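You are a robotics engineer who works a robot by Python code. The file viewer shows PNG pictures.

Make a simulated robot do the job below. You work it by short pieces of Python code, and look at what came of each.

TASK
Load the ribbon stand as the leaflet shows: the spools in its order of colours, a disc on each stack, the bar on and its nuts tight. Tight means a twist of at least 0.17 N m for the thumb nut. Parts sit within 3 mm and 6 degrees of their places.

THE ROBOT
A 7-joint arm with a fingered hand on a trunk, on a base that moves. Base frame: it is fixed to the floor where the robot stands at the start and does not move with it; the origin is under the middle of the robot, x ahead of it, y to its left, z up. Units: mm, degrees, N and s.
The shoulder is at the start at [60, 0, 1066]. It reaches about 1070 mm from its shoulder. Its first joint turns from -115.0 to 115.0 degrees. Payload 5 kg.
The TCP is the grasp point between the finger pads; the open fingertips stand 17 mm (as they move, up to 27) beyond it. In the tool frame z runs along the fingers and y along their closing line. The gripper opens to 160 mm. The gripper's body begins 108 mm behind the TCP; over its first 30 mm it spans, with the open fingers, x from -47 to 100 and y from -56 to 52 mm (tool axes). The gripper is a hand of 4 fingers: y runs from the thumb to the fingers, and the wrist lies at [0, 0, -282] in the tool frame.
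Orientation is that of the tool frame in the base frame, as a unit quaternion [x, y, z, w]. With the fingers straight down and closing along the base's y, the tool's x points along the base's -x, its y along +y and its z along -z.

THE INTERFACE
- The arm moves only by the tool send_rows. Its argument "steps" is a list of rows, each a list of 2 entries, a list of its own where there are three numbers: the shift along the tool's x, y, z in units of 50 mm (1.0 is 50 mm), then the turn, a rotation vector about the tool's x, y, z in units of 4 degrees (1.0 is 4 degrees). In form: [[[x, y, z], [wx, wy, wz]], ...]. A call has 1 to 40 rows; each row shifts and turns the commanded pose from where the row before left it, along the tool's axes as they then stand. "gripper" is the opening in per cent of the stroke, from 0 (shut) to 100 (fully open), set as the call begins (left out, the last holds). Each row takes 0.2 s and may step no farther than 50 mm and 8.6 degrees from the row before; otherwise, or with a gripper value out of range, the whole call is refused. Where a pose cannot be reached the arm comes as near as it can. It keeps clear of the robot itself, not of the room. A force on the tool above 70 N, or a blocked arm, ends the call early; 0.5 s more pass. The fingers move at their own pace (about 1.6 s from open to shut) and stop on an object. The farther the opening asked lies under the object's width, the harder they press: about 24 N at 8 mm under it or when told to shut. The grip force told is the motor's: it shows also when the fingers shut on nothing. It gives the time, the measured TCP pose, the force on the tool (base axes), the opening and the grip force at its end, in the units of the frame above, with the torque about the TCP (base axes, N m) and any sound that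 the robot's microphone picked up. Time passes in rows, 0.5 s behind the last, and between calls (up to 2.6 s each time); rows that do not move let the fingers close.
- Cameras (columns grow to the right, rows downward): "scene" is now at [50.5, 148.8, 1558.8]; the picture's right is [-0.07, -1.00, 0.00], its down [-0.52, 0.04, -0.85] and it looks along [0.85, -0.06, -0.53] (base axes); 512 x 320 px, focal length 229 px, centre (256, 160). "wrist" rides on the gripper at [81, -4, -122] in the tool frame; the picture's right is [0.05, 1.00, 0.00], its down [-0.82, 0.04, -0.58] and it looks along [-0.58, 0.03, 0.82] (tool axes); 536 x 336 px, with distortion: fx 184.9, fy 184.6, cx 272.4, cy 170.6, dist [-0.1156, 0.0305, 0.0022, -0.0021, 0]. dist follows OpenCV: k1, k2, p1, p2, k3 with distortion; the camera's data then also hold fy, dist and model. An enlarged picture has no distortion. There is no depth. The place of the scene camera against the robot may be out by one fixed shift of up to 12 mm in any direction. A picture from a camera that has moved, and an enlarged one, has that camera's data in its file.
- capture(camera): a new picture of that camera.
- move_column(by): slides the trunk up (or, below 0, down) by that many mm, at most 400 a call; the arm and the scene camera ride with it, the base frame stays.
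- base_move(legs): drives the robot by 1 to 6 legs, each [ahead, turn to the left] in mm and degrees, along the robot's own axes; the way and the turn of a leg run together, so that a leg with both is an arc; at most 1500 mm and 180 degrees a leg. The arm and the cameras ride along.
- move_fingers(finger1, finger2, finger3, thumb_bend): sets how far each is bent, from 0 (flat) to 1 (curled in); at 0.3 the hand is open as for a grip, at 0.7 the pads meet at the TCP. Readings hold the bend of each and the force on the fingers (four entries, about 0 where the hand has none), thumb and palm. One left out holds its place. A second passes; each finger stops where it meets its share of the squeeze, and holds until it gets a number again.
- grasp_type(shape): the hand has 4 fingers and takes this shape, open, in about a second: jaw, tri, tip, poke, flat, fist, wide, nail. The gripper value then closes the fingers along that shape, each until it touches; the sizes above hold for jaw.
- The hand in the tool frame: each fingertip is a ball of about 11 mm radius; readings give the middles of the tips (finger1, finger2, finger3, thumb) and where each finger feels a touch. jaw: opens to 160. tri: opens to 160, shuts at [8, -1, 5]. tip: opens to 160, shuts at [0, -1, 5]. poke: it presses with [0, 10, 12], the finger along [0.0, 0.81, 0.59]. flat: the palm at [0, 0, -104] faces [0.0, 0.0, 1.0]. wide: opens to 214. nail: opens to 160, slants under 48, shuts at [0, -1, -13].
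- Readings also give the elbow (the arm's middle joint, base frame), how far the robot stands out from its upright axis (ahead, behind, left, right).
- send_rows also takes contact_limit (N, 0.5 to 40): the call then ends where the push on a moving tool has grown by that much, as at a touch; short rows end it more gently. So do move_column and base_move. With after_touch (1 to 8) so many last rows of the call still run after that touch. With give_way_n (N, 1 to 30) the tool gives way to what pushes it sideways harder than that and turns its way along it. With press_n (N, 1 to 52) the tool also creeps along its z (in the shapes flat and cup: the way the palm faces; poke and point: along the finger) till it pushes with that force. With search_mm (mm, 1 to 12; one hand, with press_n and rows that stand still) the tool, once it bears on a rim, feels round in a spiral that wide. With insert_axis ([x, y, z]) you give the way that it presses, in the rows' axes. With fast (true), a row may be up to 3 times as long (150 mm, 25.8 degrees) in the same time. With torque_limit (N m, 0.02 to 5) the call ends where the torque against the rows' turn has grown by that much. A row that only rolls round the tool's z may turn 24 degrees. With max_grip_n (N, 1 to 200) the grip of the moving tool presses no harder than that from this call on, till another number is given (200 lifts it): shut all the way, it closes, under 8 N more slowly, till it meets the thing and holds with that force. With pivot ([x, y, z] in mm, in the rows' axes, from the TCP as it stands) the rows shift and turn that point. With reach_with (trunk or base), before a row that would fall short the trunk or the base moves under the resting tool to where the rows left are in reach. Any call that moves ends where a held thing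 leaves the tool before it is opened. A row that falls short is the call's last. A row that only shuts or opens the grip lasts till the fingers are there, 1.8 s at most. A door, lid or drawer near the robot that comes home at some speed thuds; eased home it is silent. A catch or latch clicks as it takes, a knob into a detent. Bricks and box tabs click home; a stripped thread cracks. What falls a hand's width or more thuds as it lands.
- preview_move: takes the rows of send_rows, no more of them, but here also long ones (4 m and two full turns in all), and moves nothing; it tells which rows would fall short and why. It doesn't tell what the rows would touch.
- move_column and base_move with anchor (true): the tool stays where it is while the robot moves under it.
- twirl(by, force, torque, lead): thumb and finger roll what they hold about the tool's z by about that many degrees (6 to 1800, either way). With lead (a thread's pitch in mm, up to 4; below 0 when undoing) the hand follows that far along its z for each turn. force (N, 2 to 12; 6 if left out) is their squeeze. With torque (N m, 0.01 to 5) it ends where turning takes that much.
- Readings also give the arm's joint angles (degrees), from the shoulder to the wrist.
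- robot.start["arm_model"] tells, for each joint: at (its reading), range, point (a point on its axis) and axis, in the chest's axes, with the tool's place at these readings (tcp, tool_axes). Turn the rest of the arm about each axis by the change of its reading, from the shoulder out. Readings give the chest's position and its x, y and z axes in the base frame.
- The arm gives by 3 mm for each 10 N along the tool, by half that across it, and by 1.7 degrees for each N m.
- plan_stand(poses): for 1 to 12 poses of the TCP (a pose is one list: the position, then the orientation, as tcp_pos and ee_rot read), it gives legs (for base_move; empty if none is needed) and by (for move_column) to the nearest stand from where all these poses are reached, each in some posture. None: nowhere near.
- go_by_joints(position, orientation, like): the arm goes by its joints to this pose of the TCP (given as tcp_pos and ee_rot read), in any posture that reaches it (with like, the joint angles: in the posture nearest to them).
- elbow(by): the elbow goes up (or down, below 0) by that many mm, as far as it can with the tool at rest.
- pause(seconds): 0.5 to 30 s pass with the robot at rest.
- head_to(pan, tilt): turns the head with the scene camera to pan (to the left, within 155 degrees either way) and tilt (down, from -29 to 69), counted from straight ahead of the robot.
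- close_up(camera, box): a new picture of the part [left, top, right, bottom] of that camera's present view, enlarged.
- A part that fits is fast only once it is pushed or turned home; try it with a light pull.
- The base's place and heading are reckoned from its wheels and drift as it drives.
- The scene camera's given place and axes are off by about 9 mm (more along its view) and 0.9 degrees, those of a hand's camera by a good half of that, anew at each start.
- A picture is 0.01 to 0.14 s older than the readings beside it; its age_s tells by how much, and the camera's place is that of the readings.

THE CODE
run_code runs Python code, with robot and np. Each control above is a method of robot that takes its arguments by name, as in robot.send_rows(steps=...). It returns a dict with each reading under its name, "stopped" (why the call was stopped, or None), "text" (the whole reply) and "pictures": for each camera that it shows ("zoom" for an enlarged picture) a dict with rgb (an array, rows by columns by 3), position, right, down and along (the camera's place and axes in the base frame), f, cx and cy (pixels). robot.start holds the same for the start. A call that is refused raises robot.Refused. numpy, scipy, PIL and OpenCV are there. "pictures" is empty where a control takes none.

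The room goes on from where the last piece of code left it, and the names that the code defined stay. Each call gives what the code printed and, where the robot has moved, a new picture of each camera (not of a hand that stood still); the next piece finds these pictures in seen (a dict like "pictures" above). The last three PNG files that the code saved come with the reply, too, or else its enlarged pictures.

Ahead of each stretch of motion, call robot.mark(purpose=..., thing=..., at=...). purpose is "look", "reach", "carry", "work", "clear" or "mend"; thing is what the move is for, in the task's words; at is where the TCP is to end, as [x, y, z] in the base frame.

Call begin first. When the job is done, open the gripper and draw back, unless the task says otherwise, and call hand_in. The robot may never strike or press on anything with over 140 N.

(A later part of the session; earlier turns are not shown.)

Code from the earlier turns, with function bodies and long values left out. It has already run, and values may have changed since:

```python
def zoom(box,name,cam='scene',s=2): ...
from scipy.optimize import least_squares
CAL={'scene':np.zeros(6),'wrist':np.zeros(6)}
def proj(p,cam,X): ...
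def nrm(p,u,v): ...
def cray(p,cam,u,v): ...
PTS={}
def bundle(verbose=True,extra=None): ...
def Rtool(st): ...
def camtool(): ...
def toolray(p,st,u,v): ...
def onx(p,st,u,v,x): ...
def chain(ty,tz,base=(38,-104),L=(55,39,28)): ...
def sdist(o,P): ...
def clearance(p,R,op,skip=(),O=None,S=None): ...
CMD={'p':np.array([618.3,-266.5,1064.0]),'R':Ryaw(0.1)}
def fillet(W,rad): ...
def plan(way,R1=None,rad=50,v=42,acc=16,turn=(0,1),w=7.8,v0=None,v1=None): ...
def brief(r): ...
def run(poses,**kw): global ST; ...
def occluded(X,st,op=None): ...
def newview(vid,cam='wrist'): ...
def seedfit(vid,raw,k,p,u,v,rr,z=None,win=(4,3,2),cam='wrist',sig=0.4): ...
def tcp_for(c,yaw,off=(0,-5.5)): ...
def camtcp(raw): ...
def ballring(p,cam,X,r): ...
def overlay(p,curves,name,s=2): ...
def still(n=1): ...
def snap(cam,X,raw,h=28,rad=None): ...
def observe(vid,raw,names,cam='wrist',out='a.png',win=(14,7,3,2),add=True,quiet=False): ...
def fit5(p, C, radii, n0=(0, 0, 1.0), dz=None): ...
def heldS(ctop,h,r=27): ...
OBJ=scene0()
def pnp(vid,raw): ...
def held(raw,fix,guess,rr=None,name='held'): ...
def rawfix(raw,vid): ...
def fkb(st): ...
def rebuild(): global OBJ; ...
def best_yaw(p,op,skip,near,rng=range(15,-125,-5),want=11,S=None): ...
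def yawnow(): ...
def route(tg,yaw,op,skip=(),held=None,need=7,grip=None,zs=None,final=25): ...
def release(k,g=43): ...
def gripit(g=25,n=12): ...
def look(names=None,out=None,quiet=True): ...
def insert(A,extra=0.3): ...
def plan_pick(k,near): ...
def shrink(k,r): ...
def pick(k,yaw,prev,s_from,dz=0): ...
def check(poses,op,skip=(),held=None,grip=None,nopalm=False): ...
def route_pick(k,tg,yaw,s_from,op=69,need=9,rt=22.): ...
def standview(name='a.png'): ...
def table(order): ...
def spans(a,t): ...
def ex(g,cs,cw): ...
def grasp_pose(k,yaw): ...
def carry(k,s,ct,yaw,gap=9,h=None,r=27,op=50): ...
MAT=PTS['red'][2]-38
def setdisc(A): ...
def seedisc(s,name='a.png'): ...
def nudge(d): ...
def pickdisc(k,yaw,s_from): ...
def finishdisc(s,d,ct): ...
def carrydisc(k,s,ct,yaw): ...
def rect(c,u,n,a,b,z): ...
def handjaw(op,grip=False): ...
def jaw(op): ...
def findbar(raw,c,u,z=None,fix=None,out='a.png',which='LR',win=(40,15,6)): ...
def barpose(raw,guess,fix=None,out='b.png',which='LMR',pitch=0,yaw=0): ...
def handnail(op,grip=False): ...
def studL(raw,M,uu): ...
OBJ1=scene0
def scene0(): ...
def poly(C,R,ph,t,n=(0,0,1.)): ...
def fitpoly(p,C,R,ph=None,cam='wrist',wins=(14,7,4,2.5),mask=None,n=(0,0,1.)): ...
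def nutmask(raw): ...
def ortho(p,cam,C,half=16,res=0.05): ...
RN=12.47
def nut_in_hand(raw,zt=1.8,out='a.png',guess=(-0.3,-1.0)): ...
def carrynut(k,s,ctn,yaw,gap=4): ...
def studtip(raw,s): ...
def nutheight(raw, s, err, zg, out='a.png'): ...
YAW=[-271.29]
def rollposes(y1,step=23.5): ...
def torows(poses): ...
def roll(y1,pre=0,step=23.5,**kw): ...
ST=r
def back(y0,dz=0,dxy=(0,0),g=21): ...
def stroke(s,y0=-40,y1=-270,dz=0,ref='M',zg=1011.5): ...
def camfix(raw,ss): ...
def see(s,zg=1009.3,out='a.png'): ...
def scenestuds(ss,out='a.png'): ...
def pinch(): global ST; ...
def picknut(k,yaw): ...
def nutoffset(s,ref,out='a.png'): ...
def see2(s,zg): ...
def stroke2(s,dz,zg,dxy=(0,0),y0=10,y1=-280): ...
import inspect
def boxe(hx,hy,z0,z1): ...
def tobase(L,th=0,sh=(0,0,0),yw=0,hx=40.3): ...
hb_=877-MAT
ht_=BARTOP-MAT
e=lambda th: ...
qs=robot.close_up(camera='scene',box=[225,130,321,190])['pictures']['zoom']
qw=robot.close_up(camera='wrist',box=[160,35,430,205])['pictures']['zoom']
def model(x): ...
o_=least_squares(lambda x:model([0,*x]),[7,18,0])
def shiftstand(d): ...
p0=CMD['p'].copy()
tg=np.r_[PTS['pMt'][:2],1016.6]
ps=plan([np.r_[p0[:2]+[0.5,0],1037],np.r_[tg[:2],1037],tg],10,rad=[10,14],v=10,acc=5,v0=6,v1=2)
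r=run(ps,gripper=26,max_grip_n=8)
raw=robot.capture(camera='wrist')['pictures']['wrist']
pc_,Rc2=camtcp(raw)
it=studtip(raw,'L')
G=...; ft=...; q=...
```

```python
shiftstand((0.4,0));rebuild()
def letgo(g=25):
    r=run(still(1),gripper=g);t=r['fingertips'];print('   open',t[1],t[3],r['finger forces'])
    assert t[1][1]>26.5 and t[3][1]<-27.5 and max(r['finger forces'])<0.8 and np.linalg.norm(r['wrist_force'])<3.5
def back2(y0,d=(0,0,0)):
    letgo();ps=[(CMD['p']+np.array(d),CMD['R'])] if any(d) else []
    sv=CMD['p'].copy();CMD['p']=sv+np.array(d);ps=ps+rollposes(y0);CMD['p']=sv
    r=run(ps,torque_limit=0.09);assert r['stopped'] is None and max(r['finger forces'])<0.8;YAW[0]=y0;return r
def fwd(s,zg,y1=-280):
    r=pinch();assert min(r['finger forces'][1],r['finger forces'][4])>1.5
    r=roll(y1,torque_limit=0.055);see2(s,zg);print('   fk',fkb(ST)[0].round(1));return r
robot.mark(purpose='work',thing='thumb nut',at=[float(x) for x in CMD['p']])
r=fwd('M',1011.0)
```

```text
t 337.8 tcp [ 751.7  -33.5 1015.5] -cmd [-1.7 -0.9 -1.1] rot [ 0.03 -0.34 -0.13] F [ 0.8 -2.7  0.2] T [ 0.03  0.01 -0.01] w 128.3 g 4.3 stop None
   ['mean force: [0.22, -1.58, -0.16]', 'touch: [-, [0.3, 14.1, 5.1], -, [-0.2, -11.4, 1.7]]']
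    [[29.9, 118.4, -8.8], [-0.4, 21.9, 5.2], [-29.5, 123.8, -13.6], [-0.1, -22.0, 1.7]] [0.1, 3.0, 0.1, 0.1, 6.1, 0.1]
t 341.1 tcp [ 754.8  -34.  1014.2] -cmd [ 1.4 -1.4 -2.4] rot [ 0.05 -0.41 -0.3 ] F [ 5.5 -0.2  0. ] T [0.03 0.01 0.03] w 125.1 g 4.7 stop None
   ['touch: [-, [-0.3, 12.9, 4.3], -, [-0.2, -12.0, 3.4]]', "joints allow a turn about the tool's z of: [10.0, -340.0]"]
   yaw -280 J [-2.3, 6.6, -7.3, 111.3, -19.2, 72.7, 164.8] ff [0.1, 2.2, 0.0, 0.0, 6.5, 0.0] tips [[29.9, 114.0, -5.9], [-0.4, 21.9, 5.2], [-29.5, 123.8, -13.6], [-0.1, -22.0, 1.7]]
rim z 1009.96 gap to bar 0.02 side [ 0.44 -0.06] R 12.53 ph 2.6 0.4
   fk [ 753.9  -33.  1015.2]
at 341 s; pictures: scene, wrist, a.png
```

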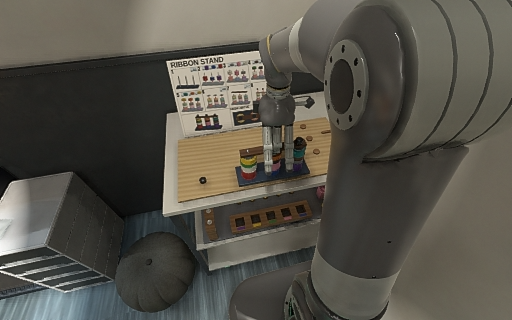

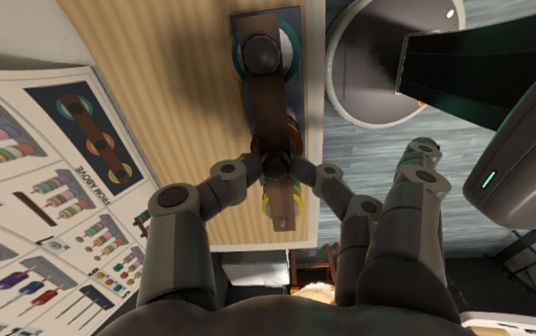

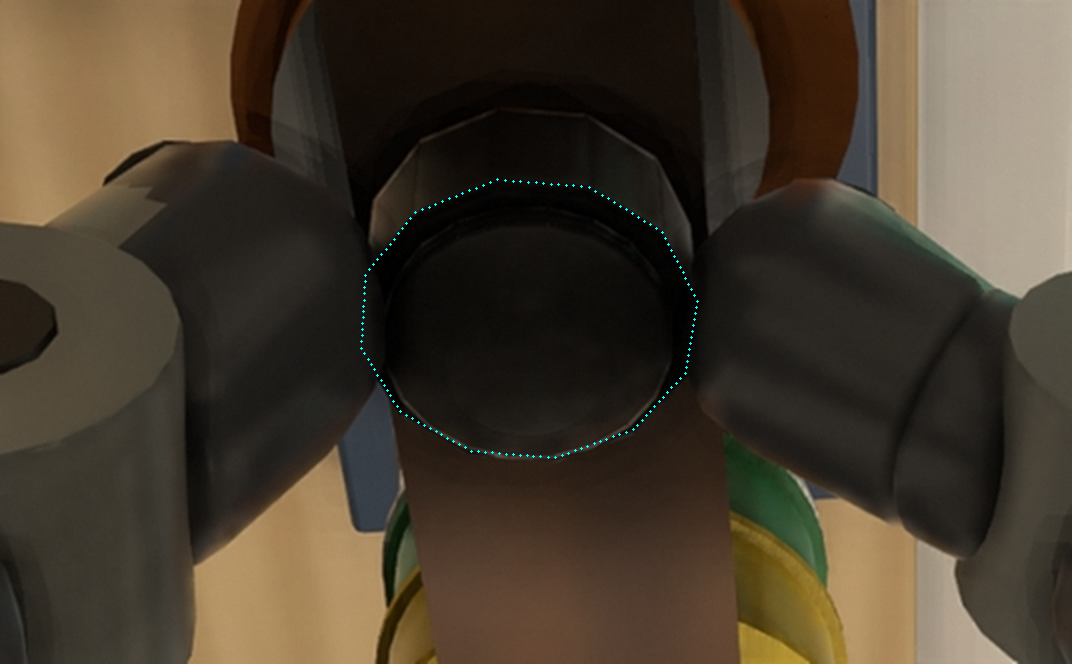

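```python
def relheight(s,ref,zg,zref=1009.3):
    raw=robot.capture(camera='wrist')['pictures']['wrist'];p_,R_=camtcp(raw)
    G=np.r_[PTS['p'+ref+'t'][:2],zref];q=snap('wrist',G,raw);fr=fitpoly(q,G,RN,wins=(22,10,5,2.5));err=G-fr['C']
    print('ref',err.round(2),round(fr['R'],2),round(np.degrees(fr['ph']),1),round(fr['inl'],2));return nutheight(raw,s,err,zg,out=None)
relheight('M','R',1011)
back2(10,(0,0,-0.2));r=fwd('M',1010.0);relheight('M','R',1010)
```

```text
ref [-0.07  1.44  0.  ] 13.09 18.5 0.39
rim z 1012.05 gap to bar 2.11 side [ 0.18 -0.02] R 12.54 ph 2.5 0.39
t 342.6 tcp [ 752.3  -32.5 1015.7] -cmd [-1.1  0.1 -0.9] rot [-0.03 -0.32  0.18] F [-0.4  0.3  0.3] T [-0.01  0.03  0.01] w 39.1 g 0.0 stop None
   ['mean force: [1.14, 0.18, -0.87]', "joints allow a turn about the tool's z of: [10.0, -340.0]"]
   open [-0.1, 29.3, 7.4] [0.1, -31.9, 3.8] [0.1, 0.0, 0.0, 0.0, 0.0, 0.0]
t 346.1 tcp [ 752.1  -32.9 1015.8] -cmd [-1.3 -0.3 -0.6] rot [ 0.13 -0.22  0.21] F [-0.3  0.5 -0.6] T [-0.03  0.02  0.04] w 39.2 g 0.0 stop None
   ["joints allow a turn about the tool's z of: [300.0, -50.0]"]
t 347.4 tcp [ 753.3  -33.4 1015.6] -cmd [-0.1 -0.8 -0.8] rot [ 0.03 -0.34 -0.13] F [-0.6 -2.1  0.8] T [ 0.02  0.   -0.03] w 136.1 g 4.4 stop None
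   ['mean force: [0.24, -1.31, -0.21]', 'touch: [-, [-0.6, 13.3, 4.5], -, [-0.2, -10.6, 2.2]]']
    [[29.4, 125.6, -15.9], [0.2, 22.8, 5.6], [-30.0, 125.6, -16.6], [0.4, -21.1, 2.6]] [0.0, 3.2, 0.1, 0.0, 5.9, 0.0]
t 350.7 tcp [ 754.4  -33.1 1014.9] -cmd [ 1.  -0.5 -1.5] rot [-0.16  0.01 -0.14] F [ 3.6 -0.9 -0.2] T [ 0.01 -0.01 -0.02] w 137.0 g 5.0 stop None
   ['touch: [-, [0.0, 13.2, 6.1], -, [1.0, -12.0, 2.8]]', "joints allow a turn about the tool's z of: [10.0, -340.0]"]
   yaw -280 J [0.3, 6.8, -4.5, 111.0, -19.8, 73.1, 165.0] ff [0.0, 3.4, 0.1, 0.0, 5.8, 0.0] tips [[29.4, 125.6, -15.9], [-0.3, 22.5, 6.2], [-29.7, 126.2, -17.4], [-0.3, -21.8, 2.3]]
rim z 1007.57 gap to bar -2.37 side [-0.94  0.12] R 12.39 ph 14.7 0.32
   fk [ 754.3  -33.3 1015.3]
ref [1.8  1.21 0.  ] 12.9 14.9 0.39
rim z 1009.68 gap to bar -0.26 side [ 0.68 -0.09] R 12.39 ph 14.5 0.31
at 351 s; pictures: scene, wrist, a.png
```

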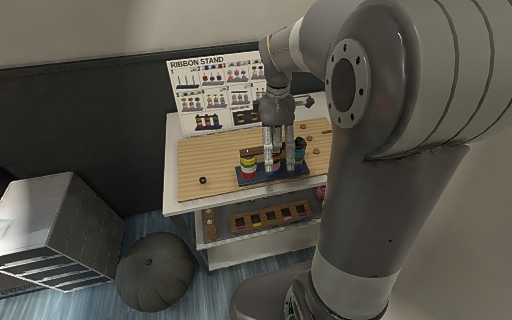

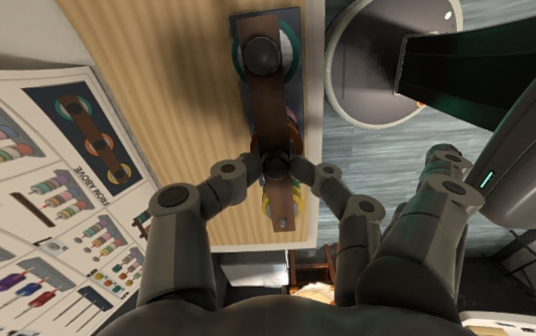

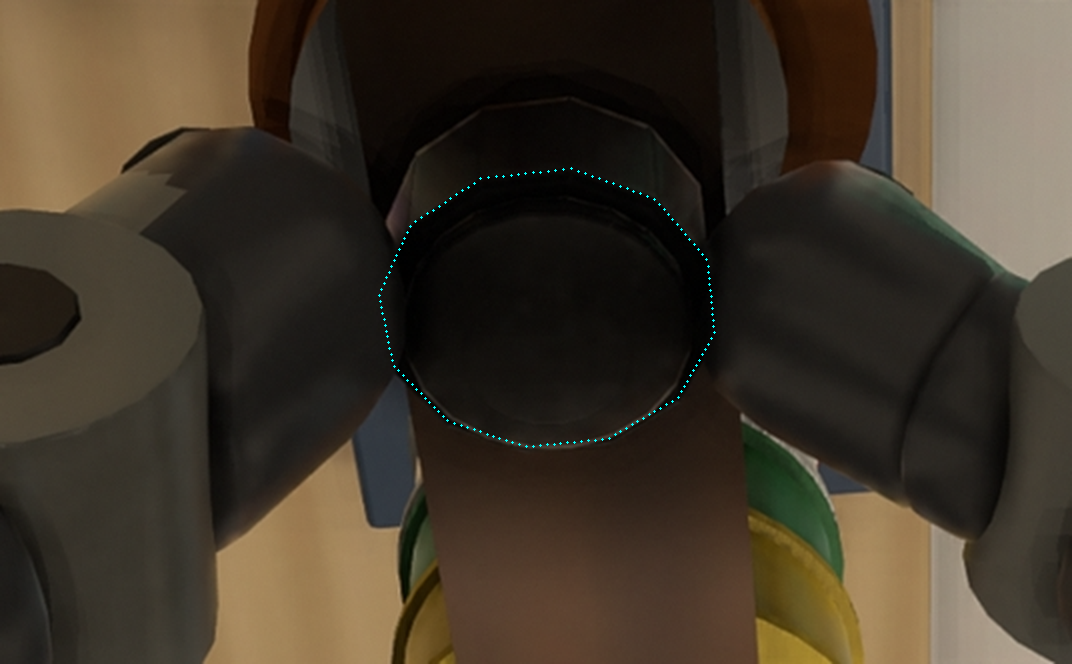

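```python
back2(10);r=pinch();assert min(r['finger forces'][1],r['finger forces'][4])>1.5
r=roll(-261,torque_limit=0.045);see2('M',1009.5);print('   fk',fkb(ST)[0].round(1))
```

```text
t 351.4 tcp [ 753.2  -33.6 1015.7] -cmd [-0.2 -1.  -0.7] rot [-0.09 -0.07  0.02] F [ 0.4 -0.1  0.3] T [ 0.   -0.02  0.  ] w 28.7 g 0.0 stop None
   ['mean force: [2.14, -0.17, -0.12]', 'touch: [-, -, -, [1.3, -11.7, 3.5]]', "joints allow a turn about the tool's z of: [10.0, -340.0]"]
   open [0.7, 23.8, 5.4] [0.2, -23.8, 3.1] [0.1, 0.0, 0.1, 0.1, 0.5, 0.0]
Traceback (most recent call last):
  File "code122", line 1, in <module>
    back2(10);r=pinch();assert min(r['finger forces'][1],r['finger forces'][4])>1.5
    ~~~~~^^^^
  File "code120", line 6, in back2
    letgo();ps=[(CMD['p']+np.array(d),CMD['R'])] if any(d) else []
    ~~~~~^^
  File "code120", line 4, in letgo
    assert t[1][1]>26.5 and t[3][1]<-27.5 and max(r['finger forces'])<0.8 and np.linalg.norm(r['wrist_force'])<3.5
           ^^^^^^^^^^^^^^^^^^^^^^^^^^^^^^^^^^^^^^^^^^^^^^^^^^^^^^^^^^^^^^^^^^^^^^^^^^^^^^^^^^^^^^^^^^^^^^^^^^^^^^^
AssertionError
at 351 s; pictures: scene, wrist
```

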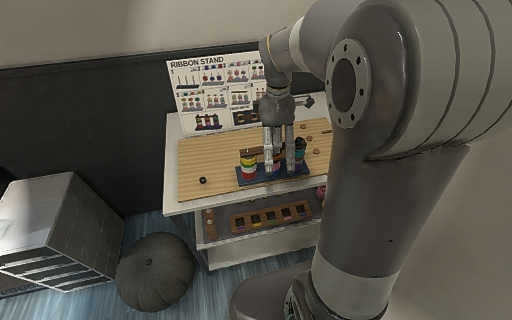

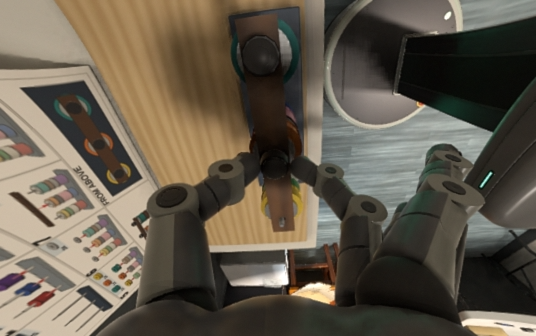

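```python
r=robot.capture(camera='wrist');print(r['text'])
```

```text
taken
at 352 s; pictures: none, as the robot has not moved
```

```python
print(r.keys())
back2(10);r=pinch();assert min(r['finger forces'][1],r['finger forces'][4])>1.5
r=roll(-261,torque_limit=0.045);see2('M',1009.5);print('   fk',fkb(ST)[0].round(1))
```

```text
dict_keys(['stopped', 'text', 'taken', 'pictures'])
t 351.9 tcp [ 753.   -33.5 1015.6] -cmd [-0.4 -0.9 -0.8] rot [-0.09 -0.07  0.02] F [0.4 0.4 0.2] T [0.   0.   0.03] w 39.8 g 0.2 stop None
   ['mean force: [0.2, -0.02, 0.02]', "joints allow a turn about the tool's z of: [10.0, -340.0]"]
   open [0.6, 30.9, 5.5] [-0.2, -32.1, 3.9] [0.0, 0.0, 0.0, 0.0, 0.1, 0.0]
t 355.2 tcp [ 752.8  -33.  1017. ] -cmd [-0.6 -0.4  0.6] rot [ 0.25 -0.21  0.33] F [-0.4 -0.4 -0.3] T [-0.01 -0.02  0.  ] w 40.0 g 0.1 stop None
   ["joints allow a turn about the tool's z of: [300.0, -50.0]"]
t 356.1 tcp [ 752.8  -34.3 1015.9] -cmd [-0.6 -1.7 -0.5] rot [ 0.02 -0.23 -0.13] F [-0.2 -2.5  0.3] T [-0.04 -0.01  0.  ] w 134.2 g 4.5 stop None
   ['mean force: [0.17, -1.27, -0.12]', 'touch: [-, [0.5, 13.7, 4.8], -, [-0.6, -11.5, 4.1]]']
    [[30.2, 123.9, -14.0], [0.4, 21.9, 4.1], [-29.6, 124.5, -14.4], [0.1, -21.2, 1.7]] [0.0, 3.1, 0.0, 0.0, 5.8, 0.1]
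t 359.2 tcp [ 753.6  -32.5 1015.2] -cmd [ 0.2  0.1 -1.2] rot [-0.14 -0.34 -0.24] F [ 5.1  1.7 -0.5] T [ 0.02 -0.04  0.01] w 134.2 g 3.8 stop None
   ['touch: [-, [0.0, 12.7, 4.3], -, [-0.3, -10.2, 4.9]]', "joints allow a turn about the tool's z of: [20.0, -320.0]"]
   yaw -261 J [-1.7, 6.6, -6.6, 111.2, -19.4, 72.8, 145.8] ff [0.0, 2.3, 0.0, 0.0, 6.3, 0.0] tips [[30.2, 123.9, -14.0], [0.4, 21.9, 4.1], [-30.0, 123.9, -13.5], [0.4, -21.7, 2.3]]
rim z 1006.85 gap to bar -3.09 side [0.49 0.1 ] R 12.33 ph 19.0 0.41
   fk [ 754.2  -32.9 1015.8]
at 359 s; pictures: scene, wrist, a.png
```

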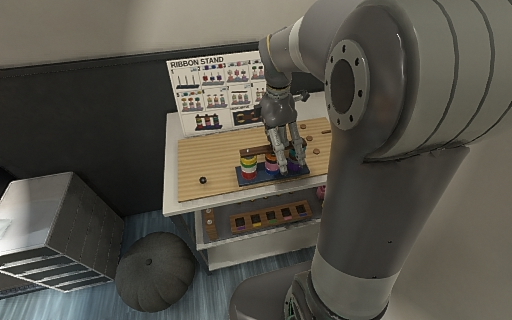

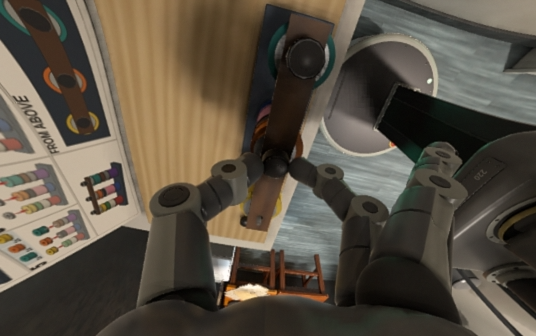

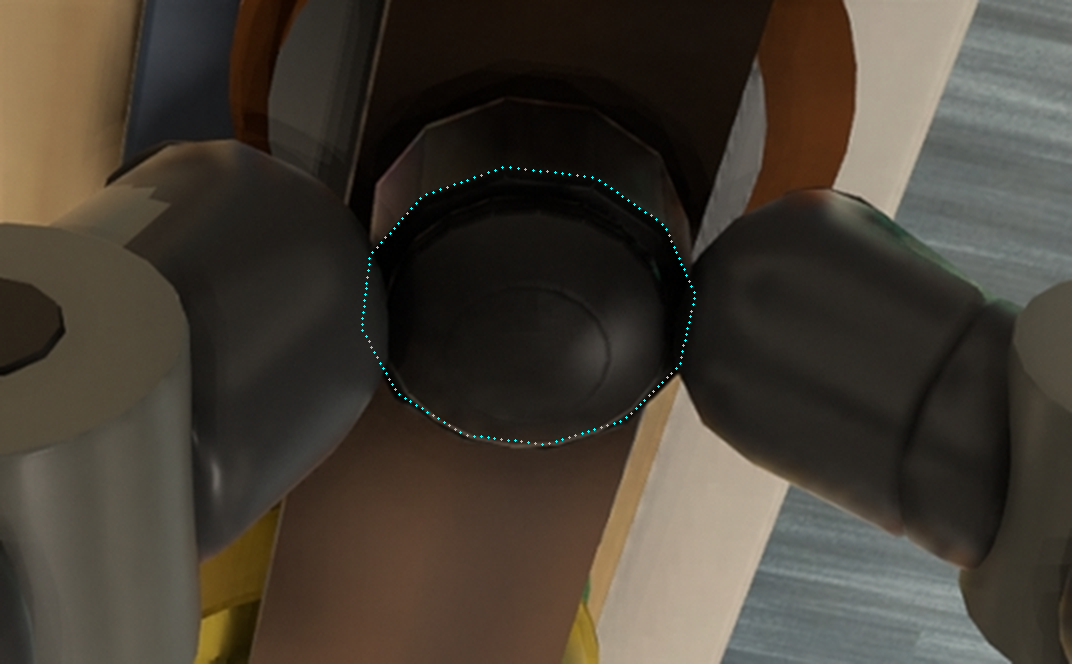

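```python
def letgo(g=25,d=(0,0,0)):
    r=run(still(2)+([(CMD['p']+np.array(d),CMD['R'])] if any(d) else []),gripper=g,max_grip_n=8)
    for i in range(3):
        t=r['fingertips'];print('   open',t[1],t[3],r['finger forces'])
        if t[1][1]>26.5 and t[3][1]<-27.5 and max(r['finger forces'])<0.8 and np.linalg.norm(r['wrist_force'])<3.5: return r
        r=run(still(1))
    raise AssertionError('not open')
letgo(24,(0.2,0,-2.9))
r=run(still(4),gripper=0,max_grip_n=26);print(r['fingertips'],r['finger forces'],fkb(ST)[0]);see2('M',1009.3)
```

```text
t 360.9 tcp [ 753.2  -32.7 1013. ] -cmd [-0.4 -0.1 -0.5] rot [ 0.03 -0.32  0.49] F [-0.1 -0.4 -0.3] T [ 0.02  0.   -0.02] w 37.7 g 0.1 stop None
   ["joints allow a turn about the tool's z of: [20.0, -320.0]"]
   open [0.2, 29.0, 6.0] [0.1, -30.5, 3.6] [0.0, 0.1, 0.1, 0.0, 0.0, 0.0]
t 363.0 tcp [ 753.1  -32.6 1012.5] -cmd [-0.5 -0.  -1. ] rot [-0.06 -0.25  0.49] F [0.9 0.4 0. ] T [0.   0.01 0.01] w 21.9 g 24.2 stop None
   ['mean force: [0.5, 0.14, 0.05]', 'touch: [-, [0.0, 13.2, 5.2], -, [-0.2, -11.7, 3.0]]', "joints allow a turn about the tool's z of: [20.0, -320.0]"]
[[30.0, 98.2, 3.0], [0.1, 20.0, 5.0], [-30.0, 96.7, 2.6], [-0.6, -21.4, 2.8]] [0.1, 20.7, 0.0, 0.0, 21.5, 0.0] [ 753.04  -32.35 1011.65]
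rim z 1008.82 gap to bar -1.12 side [1.38 0.28] R 12.49 ph 18.8 0.38
at 363 s; pictures: scene, wrist, a.png
```

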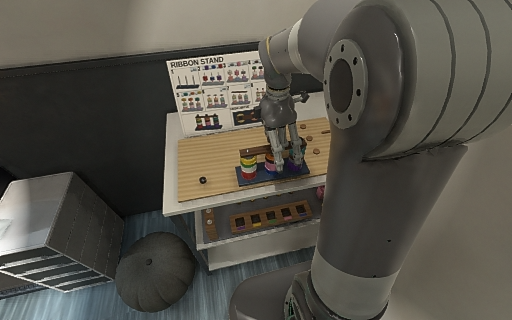

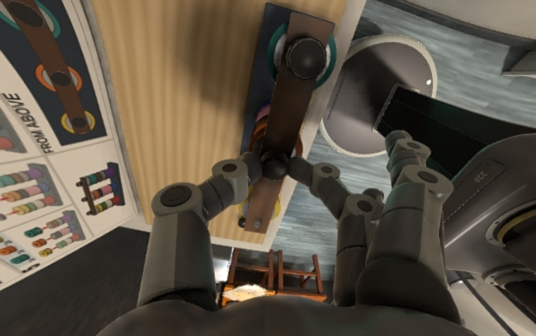

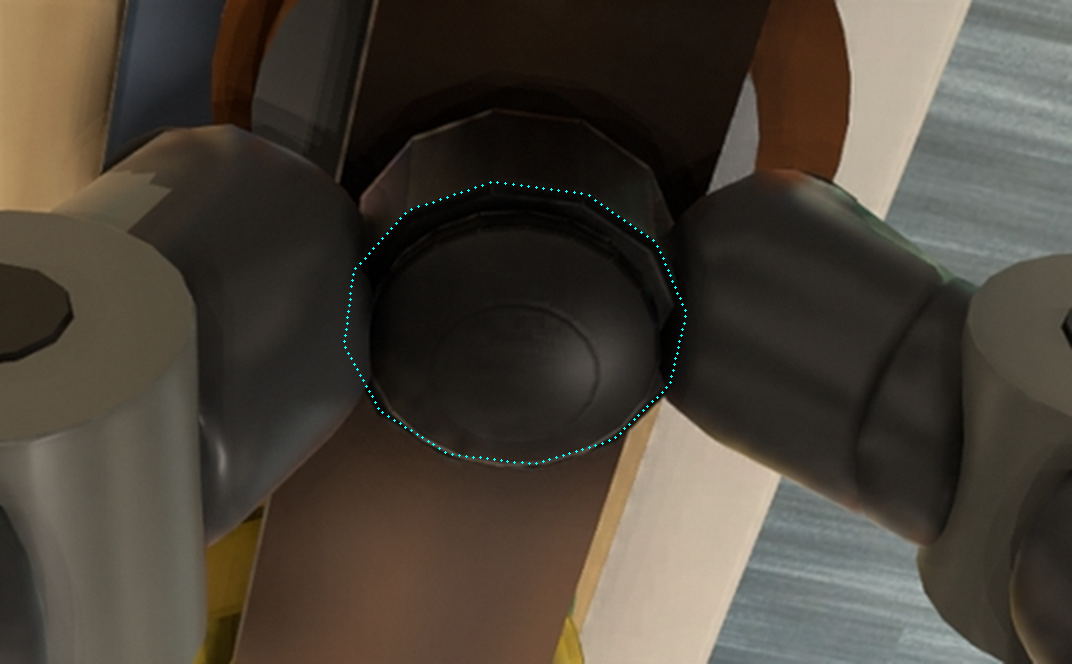

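```python
r=roll(-283,step=3,torque_limit=0.21);print(r['wrist_torque'],r['touch']);see2('M',1009.3)
```

```text
t 364.9 tcp [ 753.4  -32.8 1012.4] -cmd [-0.2 -0.2 -1.1] rot [ 0.07 -0.09  0.18] F [2.4 2.  0. ] T [ 0.02  0.04 -0.01] w 21.5 g 24.2 stop None
   ['touch: [-, [0.0, 13.5, 5.2], -, [-0.1, -11.5, 3.2]]', "joints allow a turn about the tool's z of: [0.0, -340.0]"]
   yaw -283 J [-3.0, 7.0, -8.2, 111.4, -18.9, 72.5, 167.2] ff [0.1, 20.8, 0.1, 0.0, 22.8, 0.0] tips [[29.8, 96.2, 4.6], [0.1, 20.0, 5.0], [-30.6, 95.3, 4.8], [-0.1, -21.8, 2.9]]
[0.02, 0.04, -0.01] [None, [0.0, 13.5, 5.2], None, [-0.1, -11.5, 3.2]]
rim z 1007.81 gap to bar -2.13 side [-0.09  0.02] R 12.42 ph 26.2 0.37
at 365 s; pictures: scene, wrist, a.png
```

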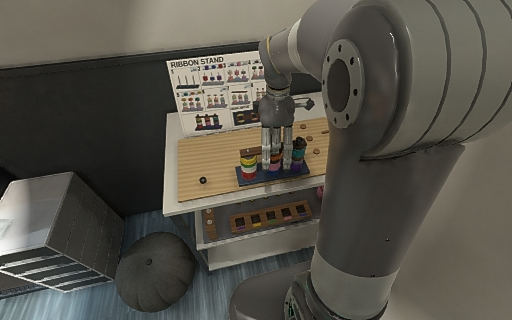

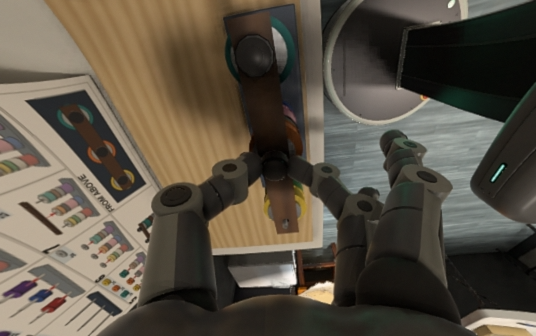

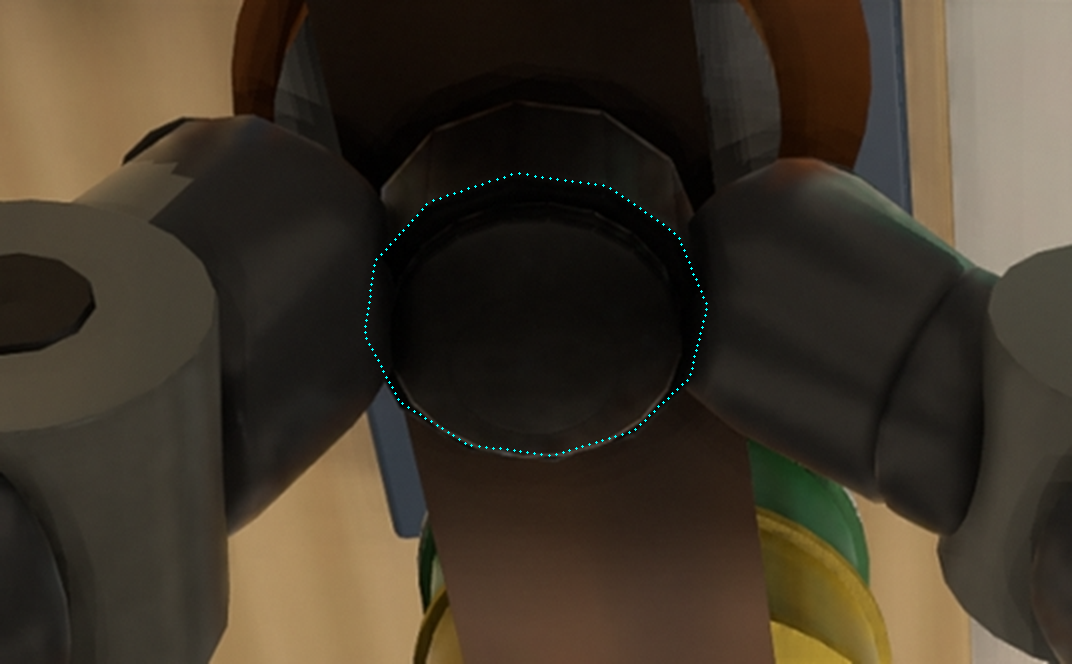

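```python
letgo(25,(0,0,2.7))
r=run(rollposes(10),torque_limit=0.09);assert r['stopped'] is None and max(r['finger forces'])<0.8;YAW[0]=10
def acrossheight():
    raw=robot.capture(camera='wrist')['pictures']['wrist'];print(camtcp(raw)[0],fkb(ST)[0])
    it=studtip(raw,'L');print('L',it[1]['C'],it[1]['inl'],it[1]['r'],PTS['pLt'])
    G=np.r_[PTS['pRt'][:2],1009.3];q=snap('wrist',G,raw);fr=fitpoly(q,G,RN,wins=(22,10,5,2.5));print('R',fr['C'],fr['R'],np.degrees(fr['ph']),fr['inl'],PTS['pRt'])
    mid=(it[1]['C']+fr['C'])/2
    G=np.r_[mid[:2],1009.3];q=snap('wrist',G,raw);ft=fitpoly(q,G,RN,wins=(22,10,5,2.5));o,d=cray(q,'wrist',*ft['uv']);t=((G-o)[:2]@d[:2])/(d[:2]@d[:2])
    print('M',(o+t*d).round(2),mid.round(2),ft['R'],np.degrees(ft['ph']),ft['inl']);overlay(q,ft['rings'],'a.png')
acrossheight()
```

```text
t 366.7 tcp [ 752.6  -31.2 1015.1] -cmd [-1.   1.4 -1.1] rot [ 0.07 -0.09  0.18] F [-0.3 -0.1  0.5] T [0.03 0.06 0.  ] w 41.1 g 0.0 stop None
   ["joints allow a turn about the tool's z of: [0.0, -340.0]"]
   open [-0.6, 30.8, 6.4] [-0.2, -32.4, 4.1] [0.1, 0.1, 0.1, 0.0, 0.0, 0.1]
t 370.1 tcp [ 752.4  -31.6 1014.6] -cmd [-1.2  1.  -1.6] rot [-0.32 -0.26  0.33] F [-0.4  0.6  0.3] T [-0.04 -0.04 -0.02] w 41.1 g 0.0 stop None
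   ["joints allow a turn about the tool's z of: [300.0, -50.0]"]
[ 753.37  -34.32 1014.21] [ 752.92  -33.67 1014.69]
L [ 756.32   51.54 1004.79] 0.7777777777777778 [2.01] [ 755.78   52.48 1004.79]
R [ 752.2  -119.09 1009.3 ] 12.530181378218368 5.900599054609375 0.6736111111111112 [ 751.88 -117.71 1004.71]
M [ 754.22  -33.61 1009.5 ] [ 754.26  -33.78 1007.04] 12.589151199753923 26.96100924770403 0.5763888888888888
at 370 s; pictures: scene, wrist, a.png
```

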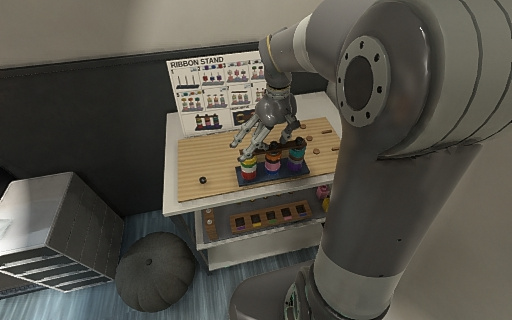

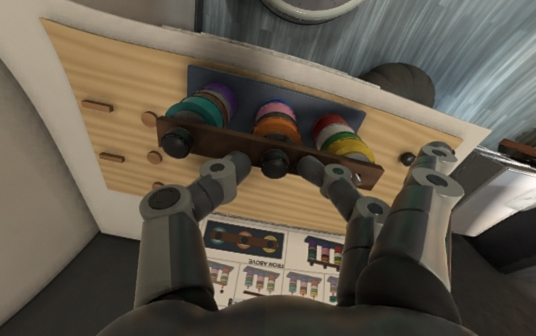

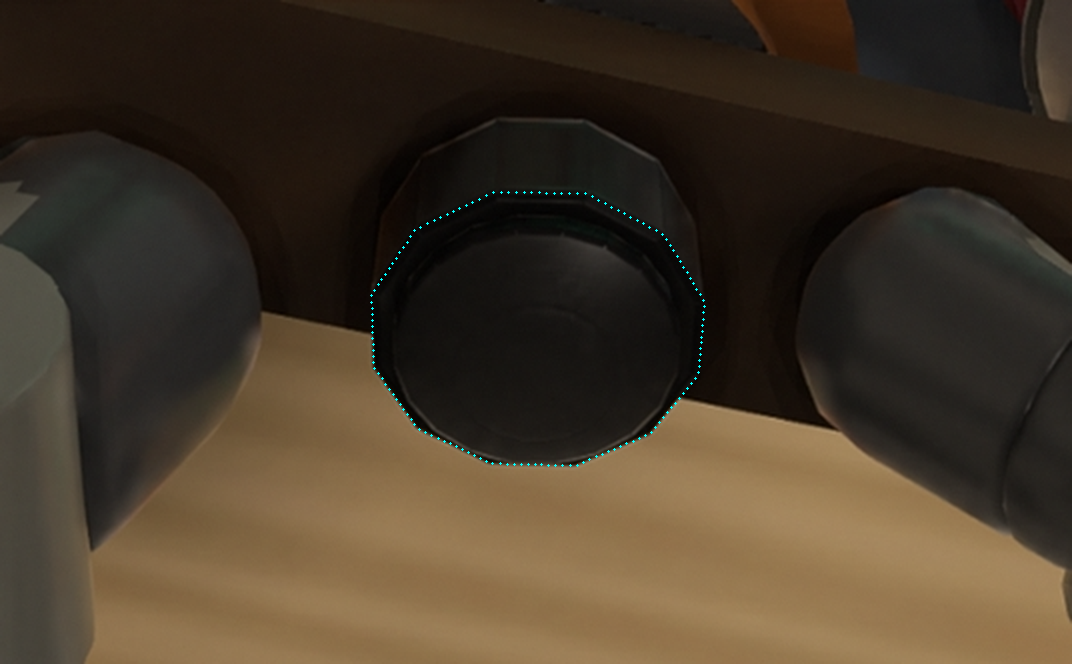

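```python
r=pinch();assert min(r['finger forces'][1],r['finger forces'][4])>1.5
r=roll(-258,step=18,torque_limit=0.04);see2('M',1009.3);print('   fk',fkb(ST)[0].round(1),r['stopped'])
```

```text
t 371.3 tcp [ 752.9  -34.7 1014.2] -cmd [-0.7 -2.1 -2. ] rot [-0.32 -0.26  0.1 ] F [-0.2 -2.4 -0.4] T [-0.01  0.02  0.01] w 127.1 g 4.7 stop None
   ['mean force: [0.21, -1.27, -0.12]', 'touch: [-, [-0.6, 13.6, 4.5], -, [-1.4, -10.8, 4.1]]']
    [[29.7, 116.3, -7.0], [-0.4, 23.9, 4.2], [-31.0, 126.1, -15.6], [-0.1, -20.6, 2.4]] [0.1, 3.3, 0.0, 0.1, 5.6, 0.0]
t 374.9 tcp [ 754.5  -30.1 1016.4] -cmd [0.9 2.5 0.2] rot [ 0.23 -0.63  0.02] F [1.6 3.3 3.8] T [-0.01 -0.05  0.06] w 114.2 g 5.5 stop None
   ['touch: [-, [1.0, 13.1, 6.4], -, [0.4, -12.2, 7.1]]', "joints allow a turn about the tool's z of: [30.0, -320.0]"]
   yaw -258 J [1.6, 6.3, -3.0, 111.3, -19.6, 72.7, 143.0] ff [0.0, 2.7, 0.0, 0.0, 7.7, 0.0] tips [[30.3, 104.6, 0.4], [0.3, 21.8, 4.5], [-31.0, 126.1, -15.6], [-0.7, -19.8, 1.5]]
rim z 1008.32 gap to bar -1.62 side [1.18 0.3 ] R 12.42 ph 11.7 0.37
   fk [ 754.2  -31.3 1017.2] None
at 375 s; pictures: scene, wrist, a.png
```

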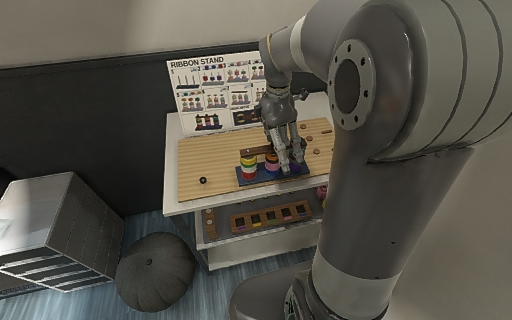

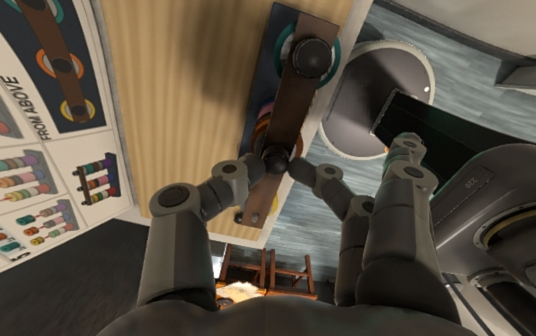

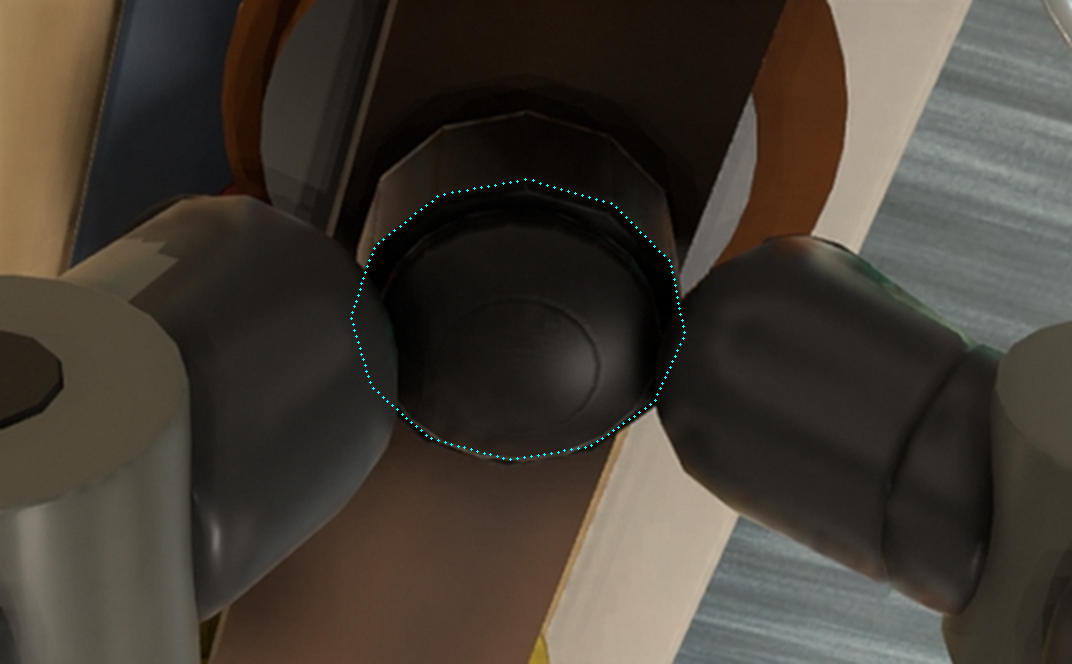

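```python
letgo(24,(0,-0.2,-2.6))
r=run(still(4),gripper=0,max_grip_n=26);print(r['fingertips'],r['finger forces'],fkb(ST)[0]);see2('M',1009.3)
```

```text
t 376.6 tcp [ 753.   -34.2 1013.6] -cmd [-0.6 -1.4  0. ] rot [ 0.05 -0.48  0.02] F [ 0.  -0.6  0.5] T [0.   0.   0.03] w 38.6 g 0.1 stop None
   ["joints allow a turn about the tool's z of: [30.0, -320.0]"]
   open [0.6, 29.4, 6.3] [0.7, -30.7, 3.4] [0.0, 0.0, 0.0, 0.0, 0.0, 0.0]
t 378.8 tcp [ 753.3  -34.7 1012.6] -cmd [-0.3 -1.9 -1. ] rot [-0.04 -0.41  0.02] F [ 0.9 -1.2 -0.3] T [-0.01  0.02  0.02] w 21.6 g 23.9 stop None
   ['mean force: [0.44, -0.38, 0.09]', 'touch: [-, [-0.9, 11.6, 5.0], -, [-0.5, -12.5, 3.1]]', "joints allow a turn about the tool's z of: [30.0, -320.0]"]
[[29.2, 97.4, 3.1], [-0.7, 18.8, 5.3], [-30.0, 96.7, 4.2], [0.7, -23.0, 3.6]] [0.0, 20.3, 0.0, 0.0, 20.9, 0.0] [ 753.3   -34.77 1012.19]
rim z 1008.04 gap to bar -1.9 side [0.66 0.16] R 12.52 ph 12.4 0.38
at 379 s; pictures: scene, wrist, a.png
```

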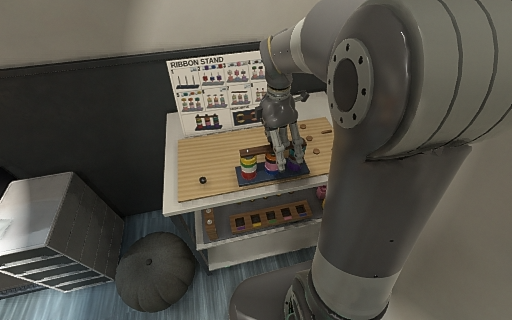

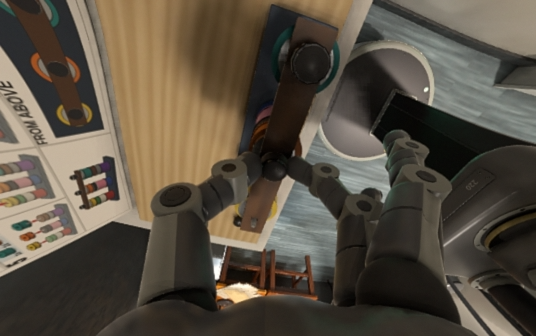

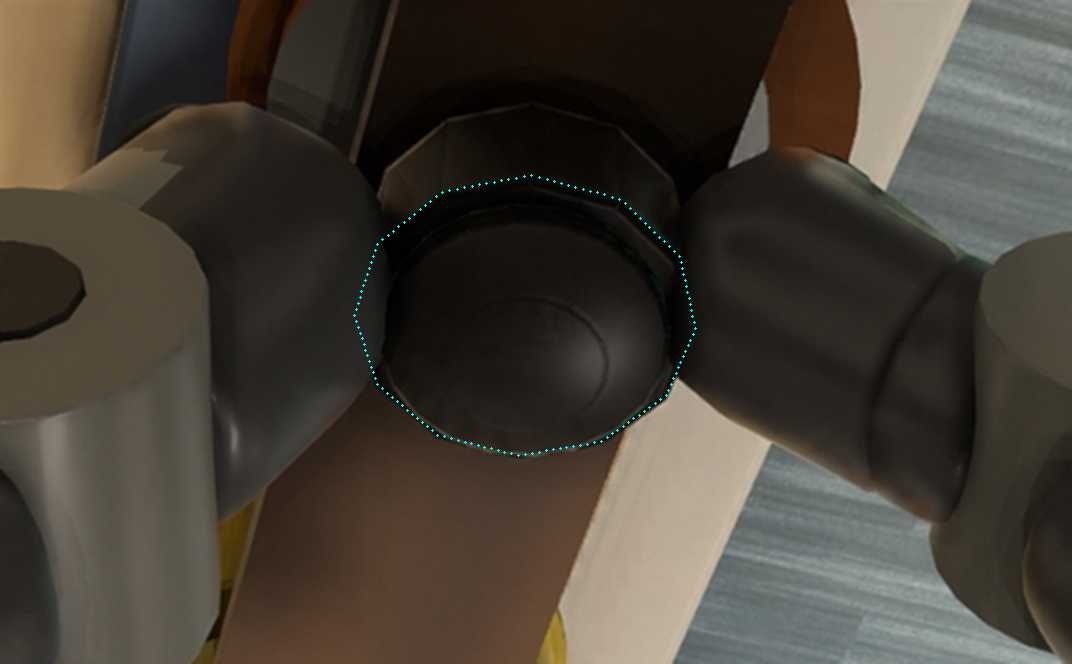

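```python
r=roll(-278,step=2.5,torque_limit=0.24);print(r['wrist_torque'],r['touch']);see2('M',1009.3)
```

```text
t 381.0 tcp [ 753.1  -34.2 1012.4] -cmd [-0.5 -1.4 -1.2] rot [ 0.32 -0.02  0.54] F [ 0.  -1.3 -0.3] T [0.01 0.01 0.18] w 21.5 g 23.7 stop None
   ['touch: [-, [0.0, 12.1, 5.0], -, [0.4, -13.3, 3.0]]', "joints allow a turn about the tool's z of: [10.0, -340.0]"]
   yaw -278 J [0.5, 7.0, -4.6, 111.3, -19.3, 72.7, 162.0] ff [0.0, 21.3, 0.0, 0.0, 21.1, 0.0] tips [[29.8, 95.8, 3.7], [-0.5, 20.4, 5.3], [-29.7, 95.2, 4.9], [0.7, -23.0, 3.6]]
[0.01, 0.01, 0.18] [None, [0.0, 12.1, 5.0], None, [0.4, -13.3, 3.0]]
rim z 1007.47 gap to bar -2.47 side [-0.23  0.02] R 12.44 ph 28.5 0.35
at 381 s; pictures: scene, wrist, a.png
```

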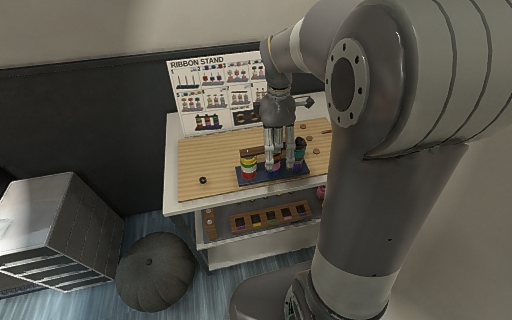

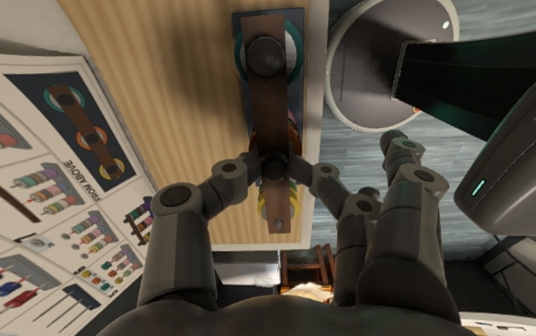

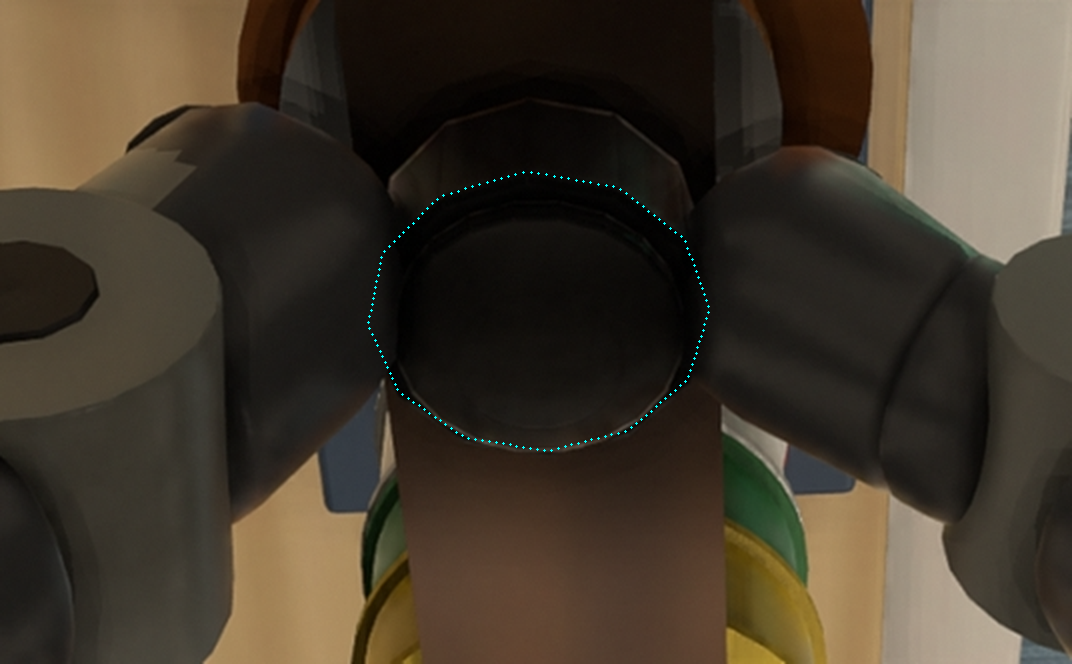

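```python
r=roll(-283,step=1.7);print(r['wrist_torque'],r['touch']);see2('M',1009.3)
qs=robot.close_up(camera='scene',box=[225,130,321,190])['pictures']['zoom'];qs['fix']=np.r_[CAL['shift'],0,0,0]
qw=robot.close_up(camera='wrist',box=[70,0,470,250])['pictures']['zoom']
Lm=np.r_[boxe(40.3,129.2,0,hb_),boxe(13.7,110,0,ht_)]
overlay(qs,[proj(qs,'scene',tobase(Lm,0,(7.4,18,0),0))],'b.png');overlay(qw,[proj(qw,'wrist',tobase(Lm,0,(7.4,18,0),0))],'c.png')
```

```text
t 381.8 tcp [ 753.   -34.2 1012.4] -cmd [-0.6 -1.4 -1.2] rot [0.18 0.14 0.41] F [-0.3 -0.2  0. ] T [ 0.02 -0.01  0.22] w 21.5 g 23.7 stop None
   ['touch: [-, [-0.3, 11.5, 4.8], -, [0.0, -11.7, 2.7]]', "joints allow a turn about the tool's z of: [0.0, -340.0]"]
   yaw -283 J [0.1, 7.0, -5.0, 111.3, -19.3, 72.8, 167.0] ff [0.1, 21.4, 0.0, 0.0, 21.3, 0.1] tips [[29.8, 95.8, 3.7], [-0.5, 20.4, 5.3], [-29.7, 95.2, 4.9], [0.7, -23.0, 3.6]]
[0.02, -0.01, 0.22] [None, [-0.3, 11.5, 4.8], None, [0.0, -11.7, 2.7]]
rim z 1007.93 gap to bar -2.01 side [ 0.56 -0.1 ] R 12.44 ph 24.4 0.36
at 382 s; pictures: scene, wrist, a.png, b.png, c.png
```

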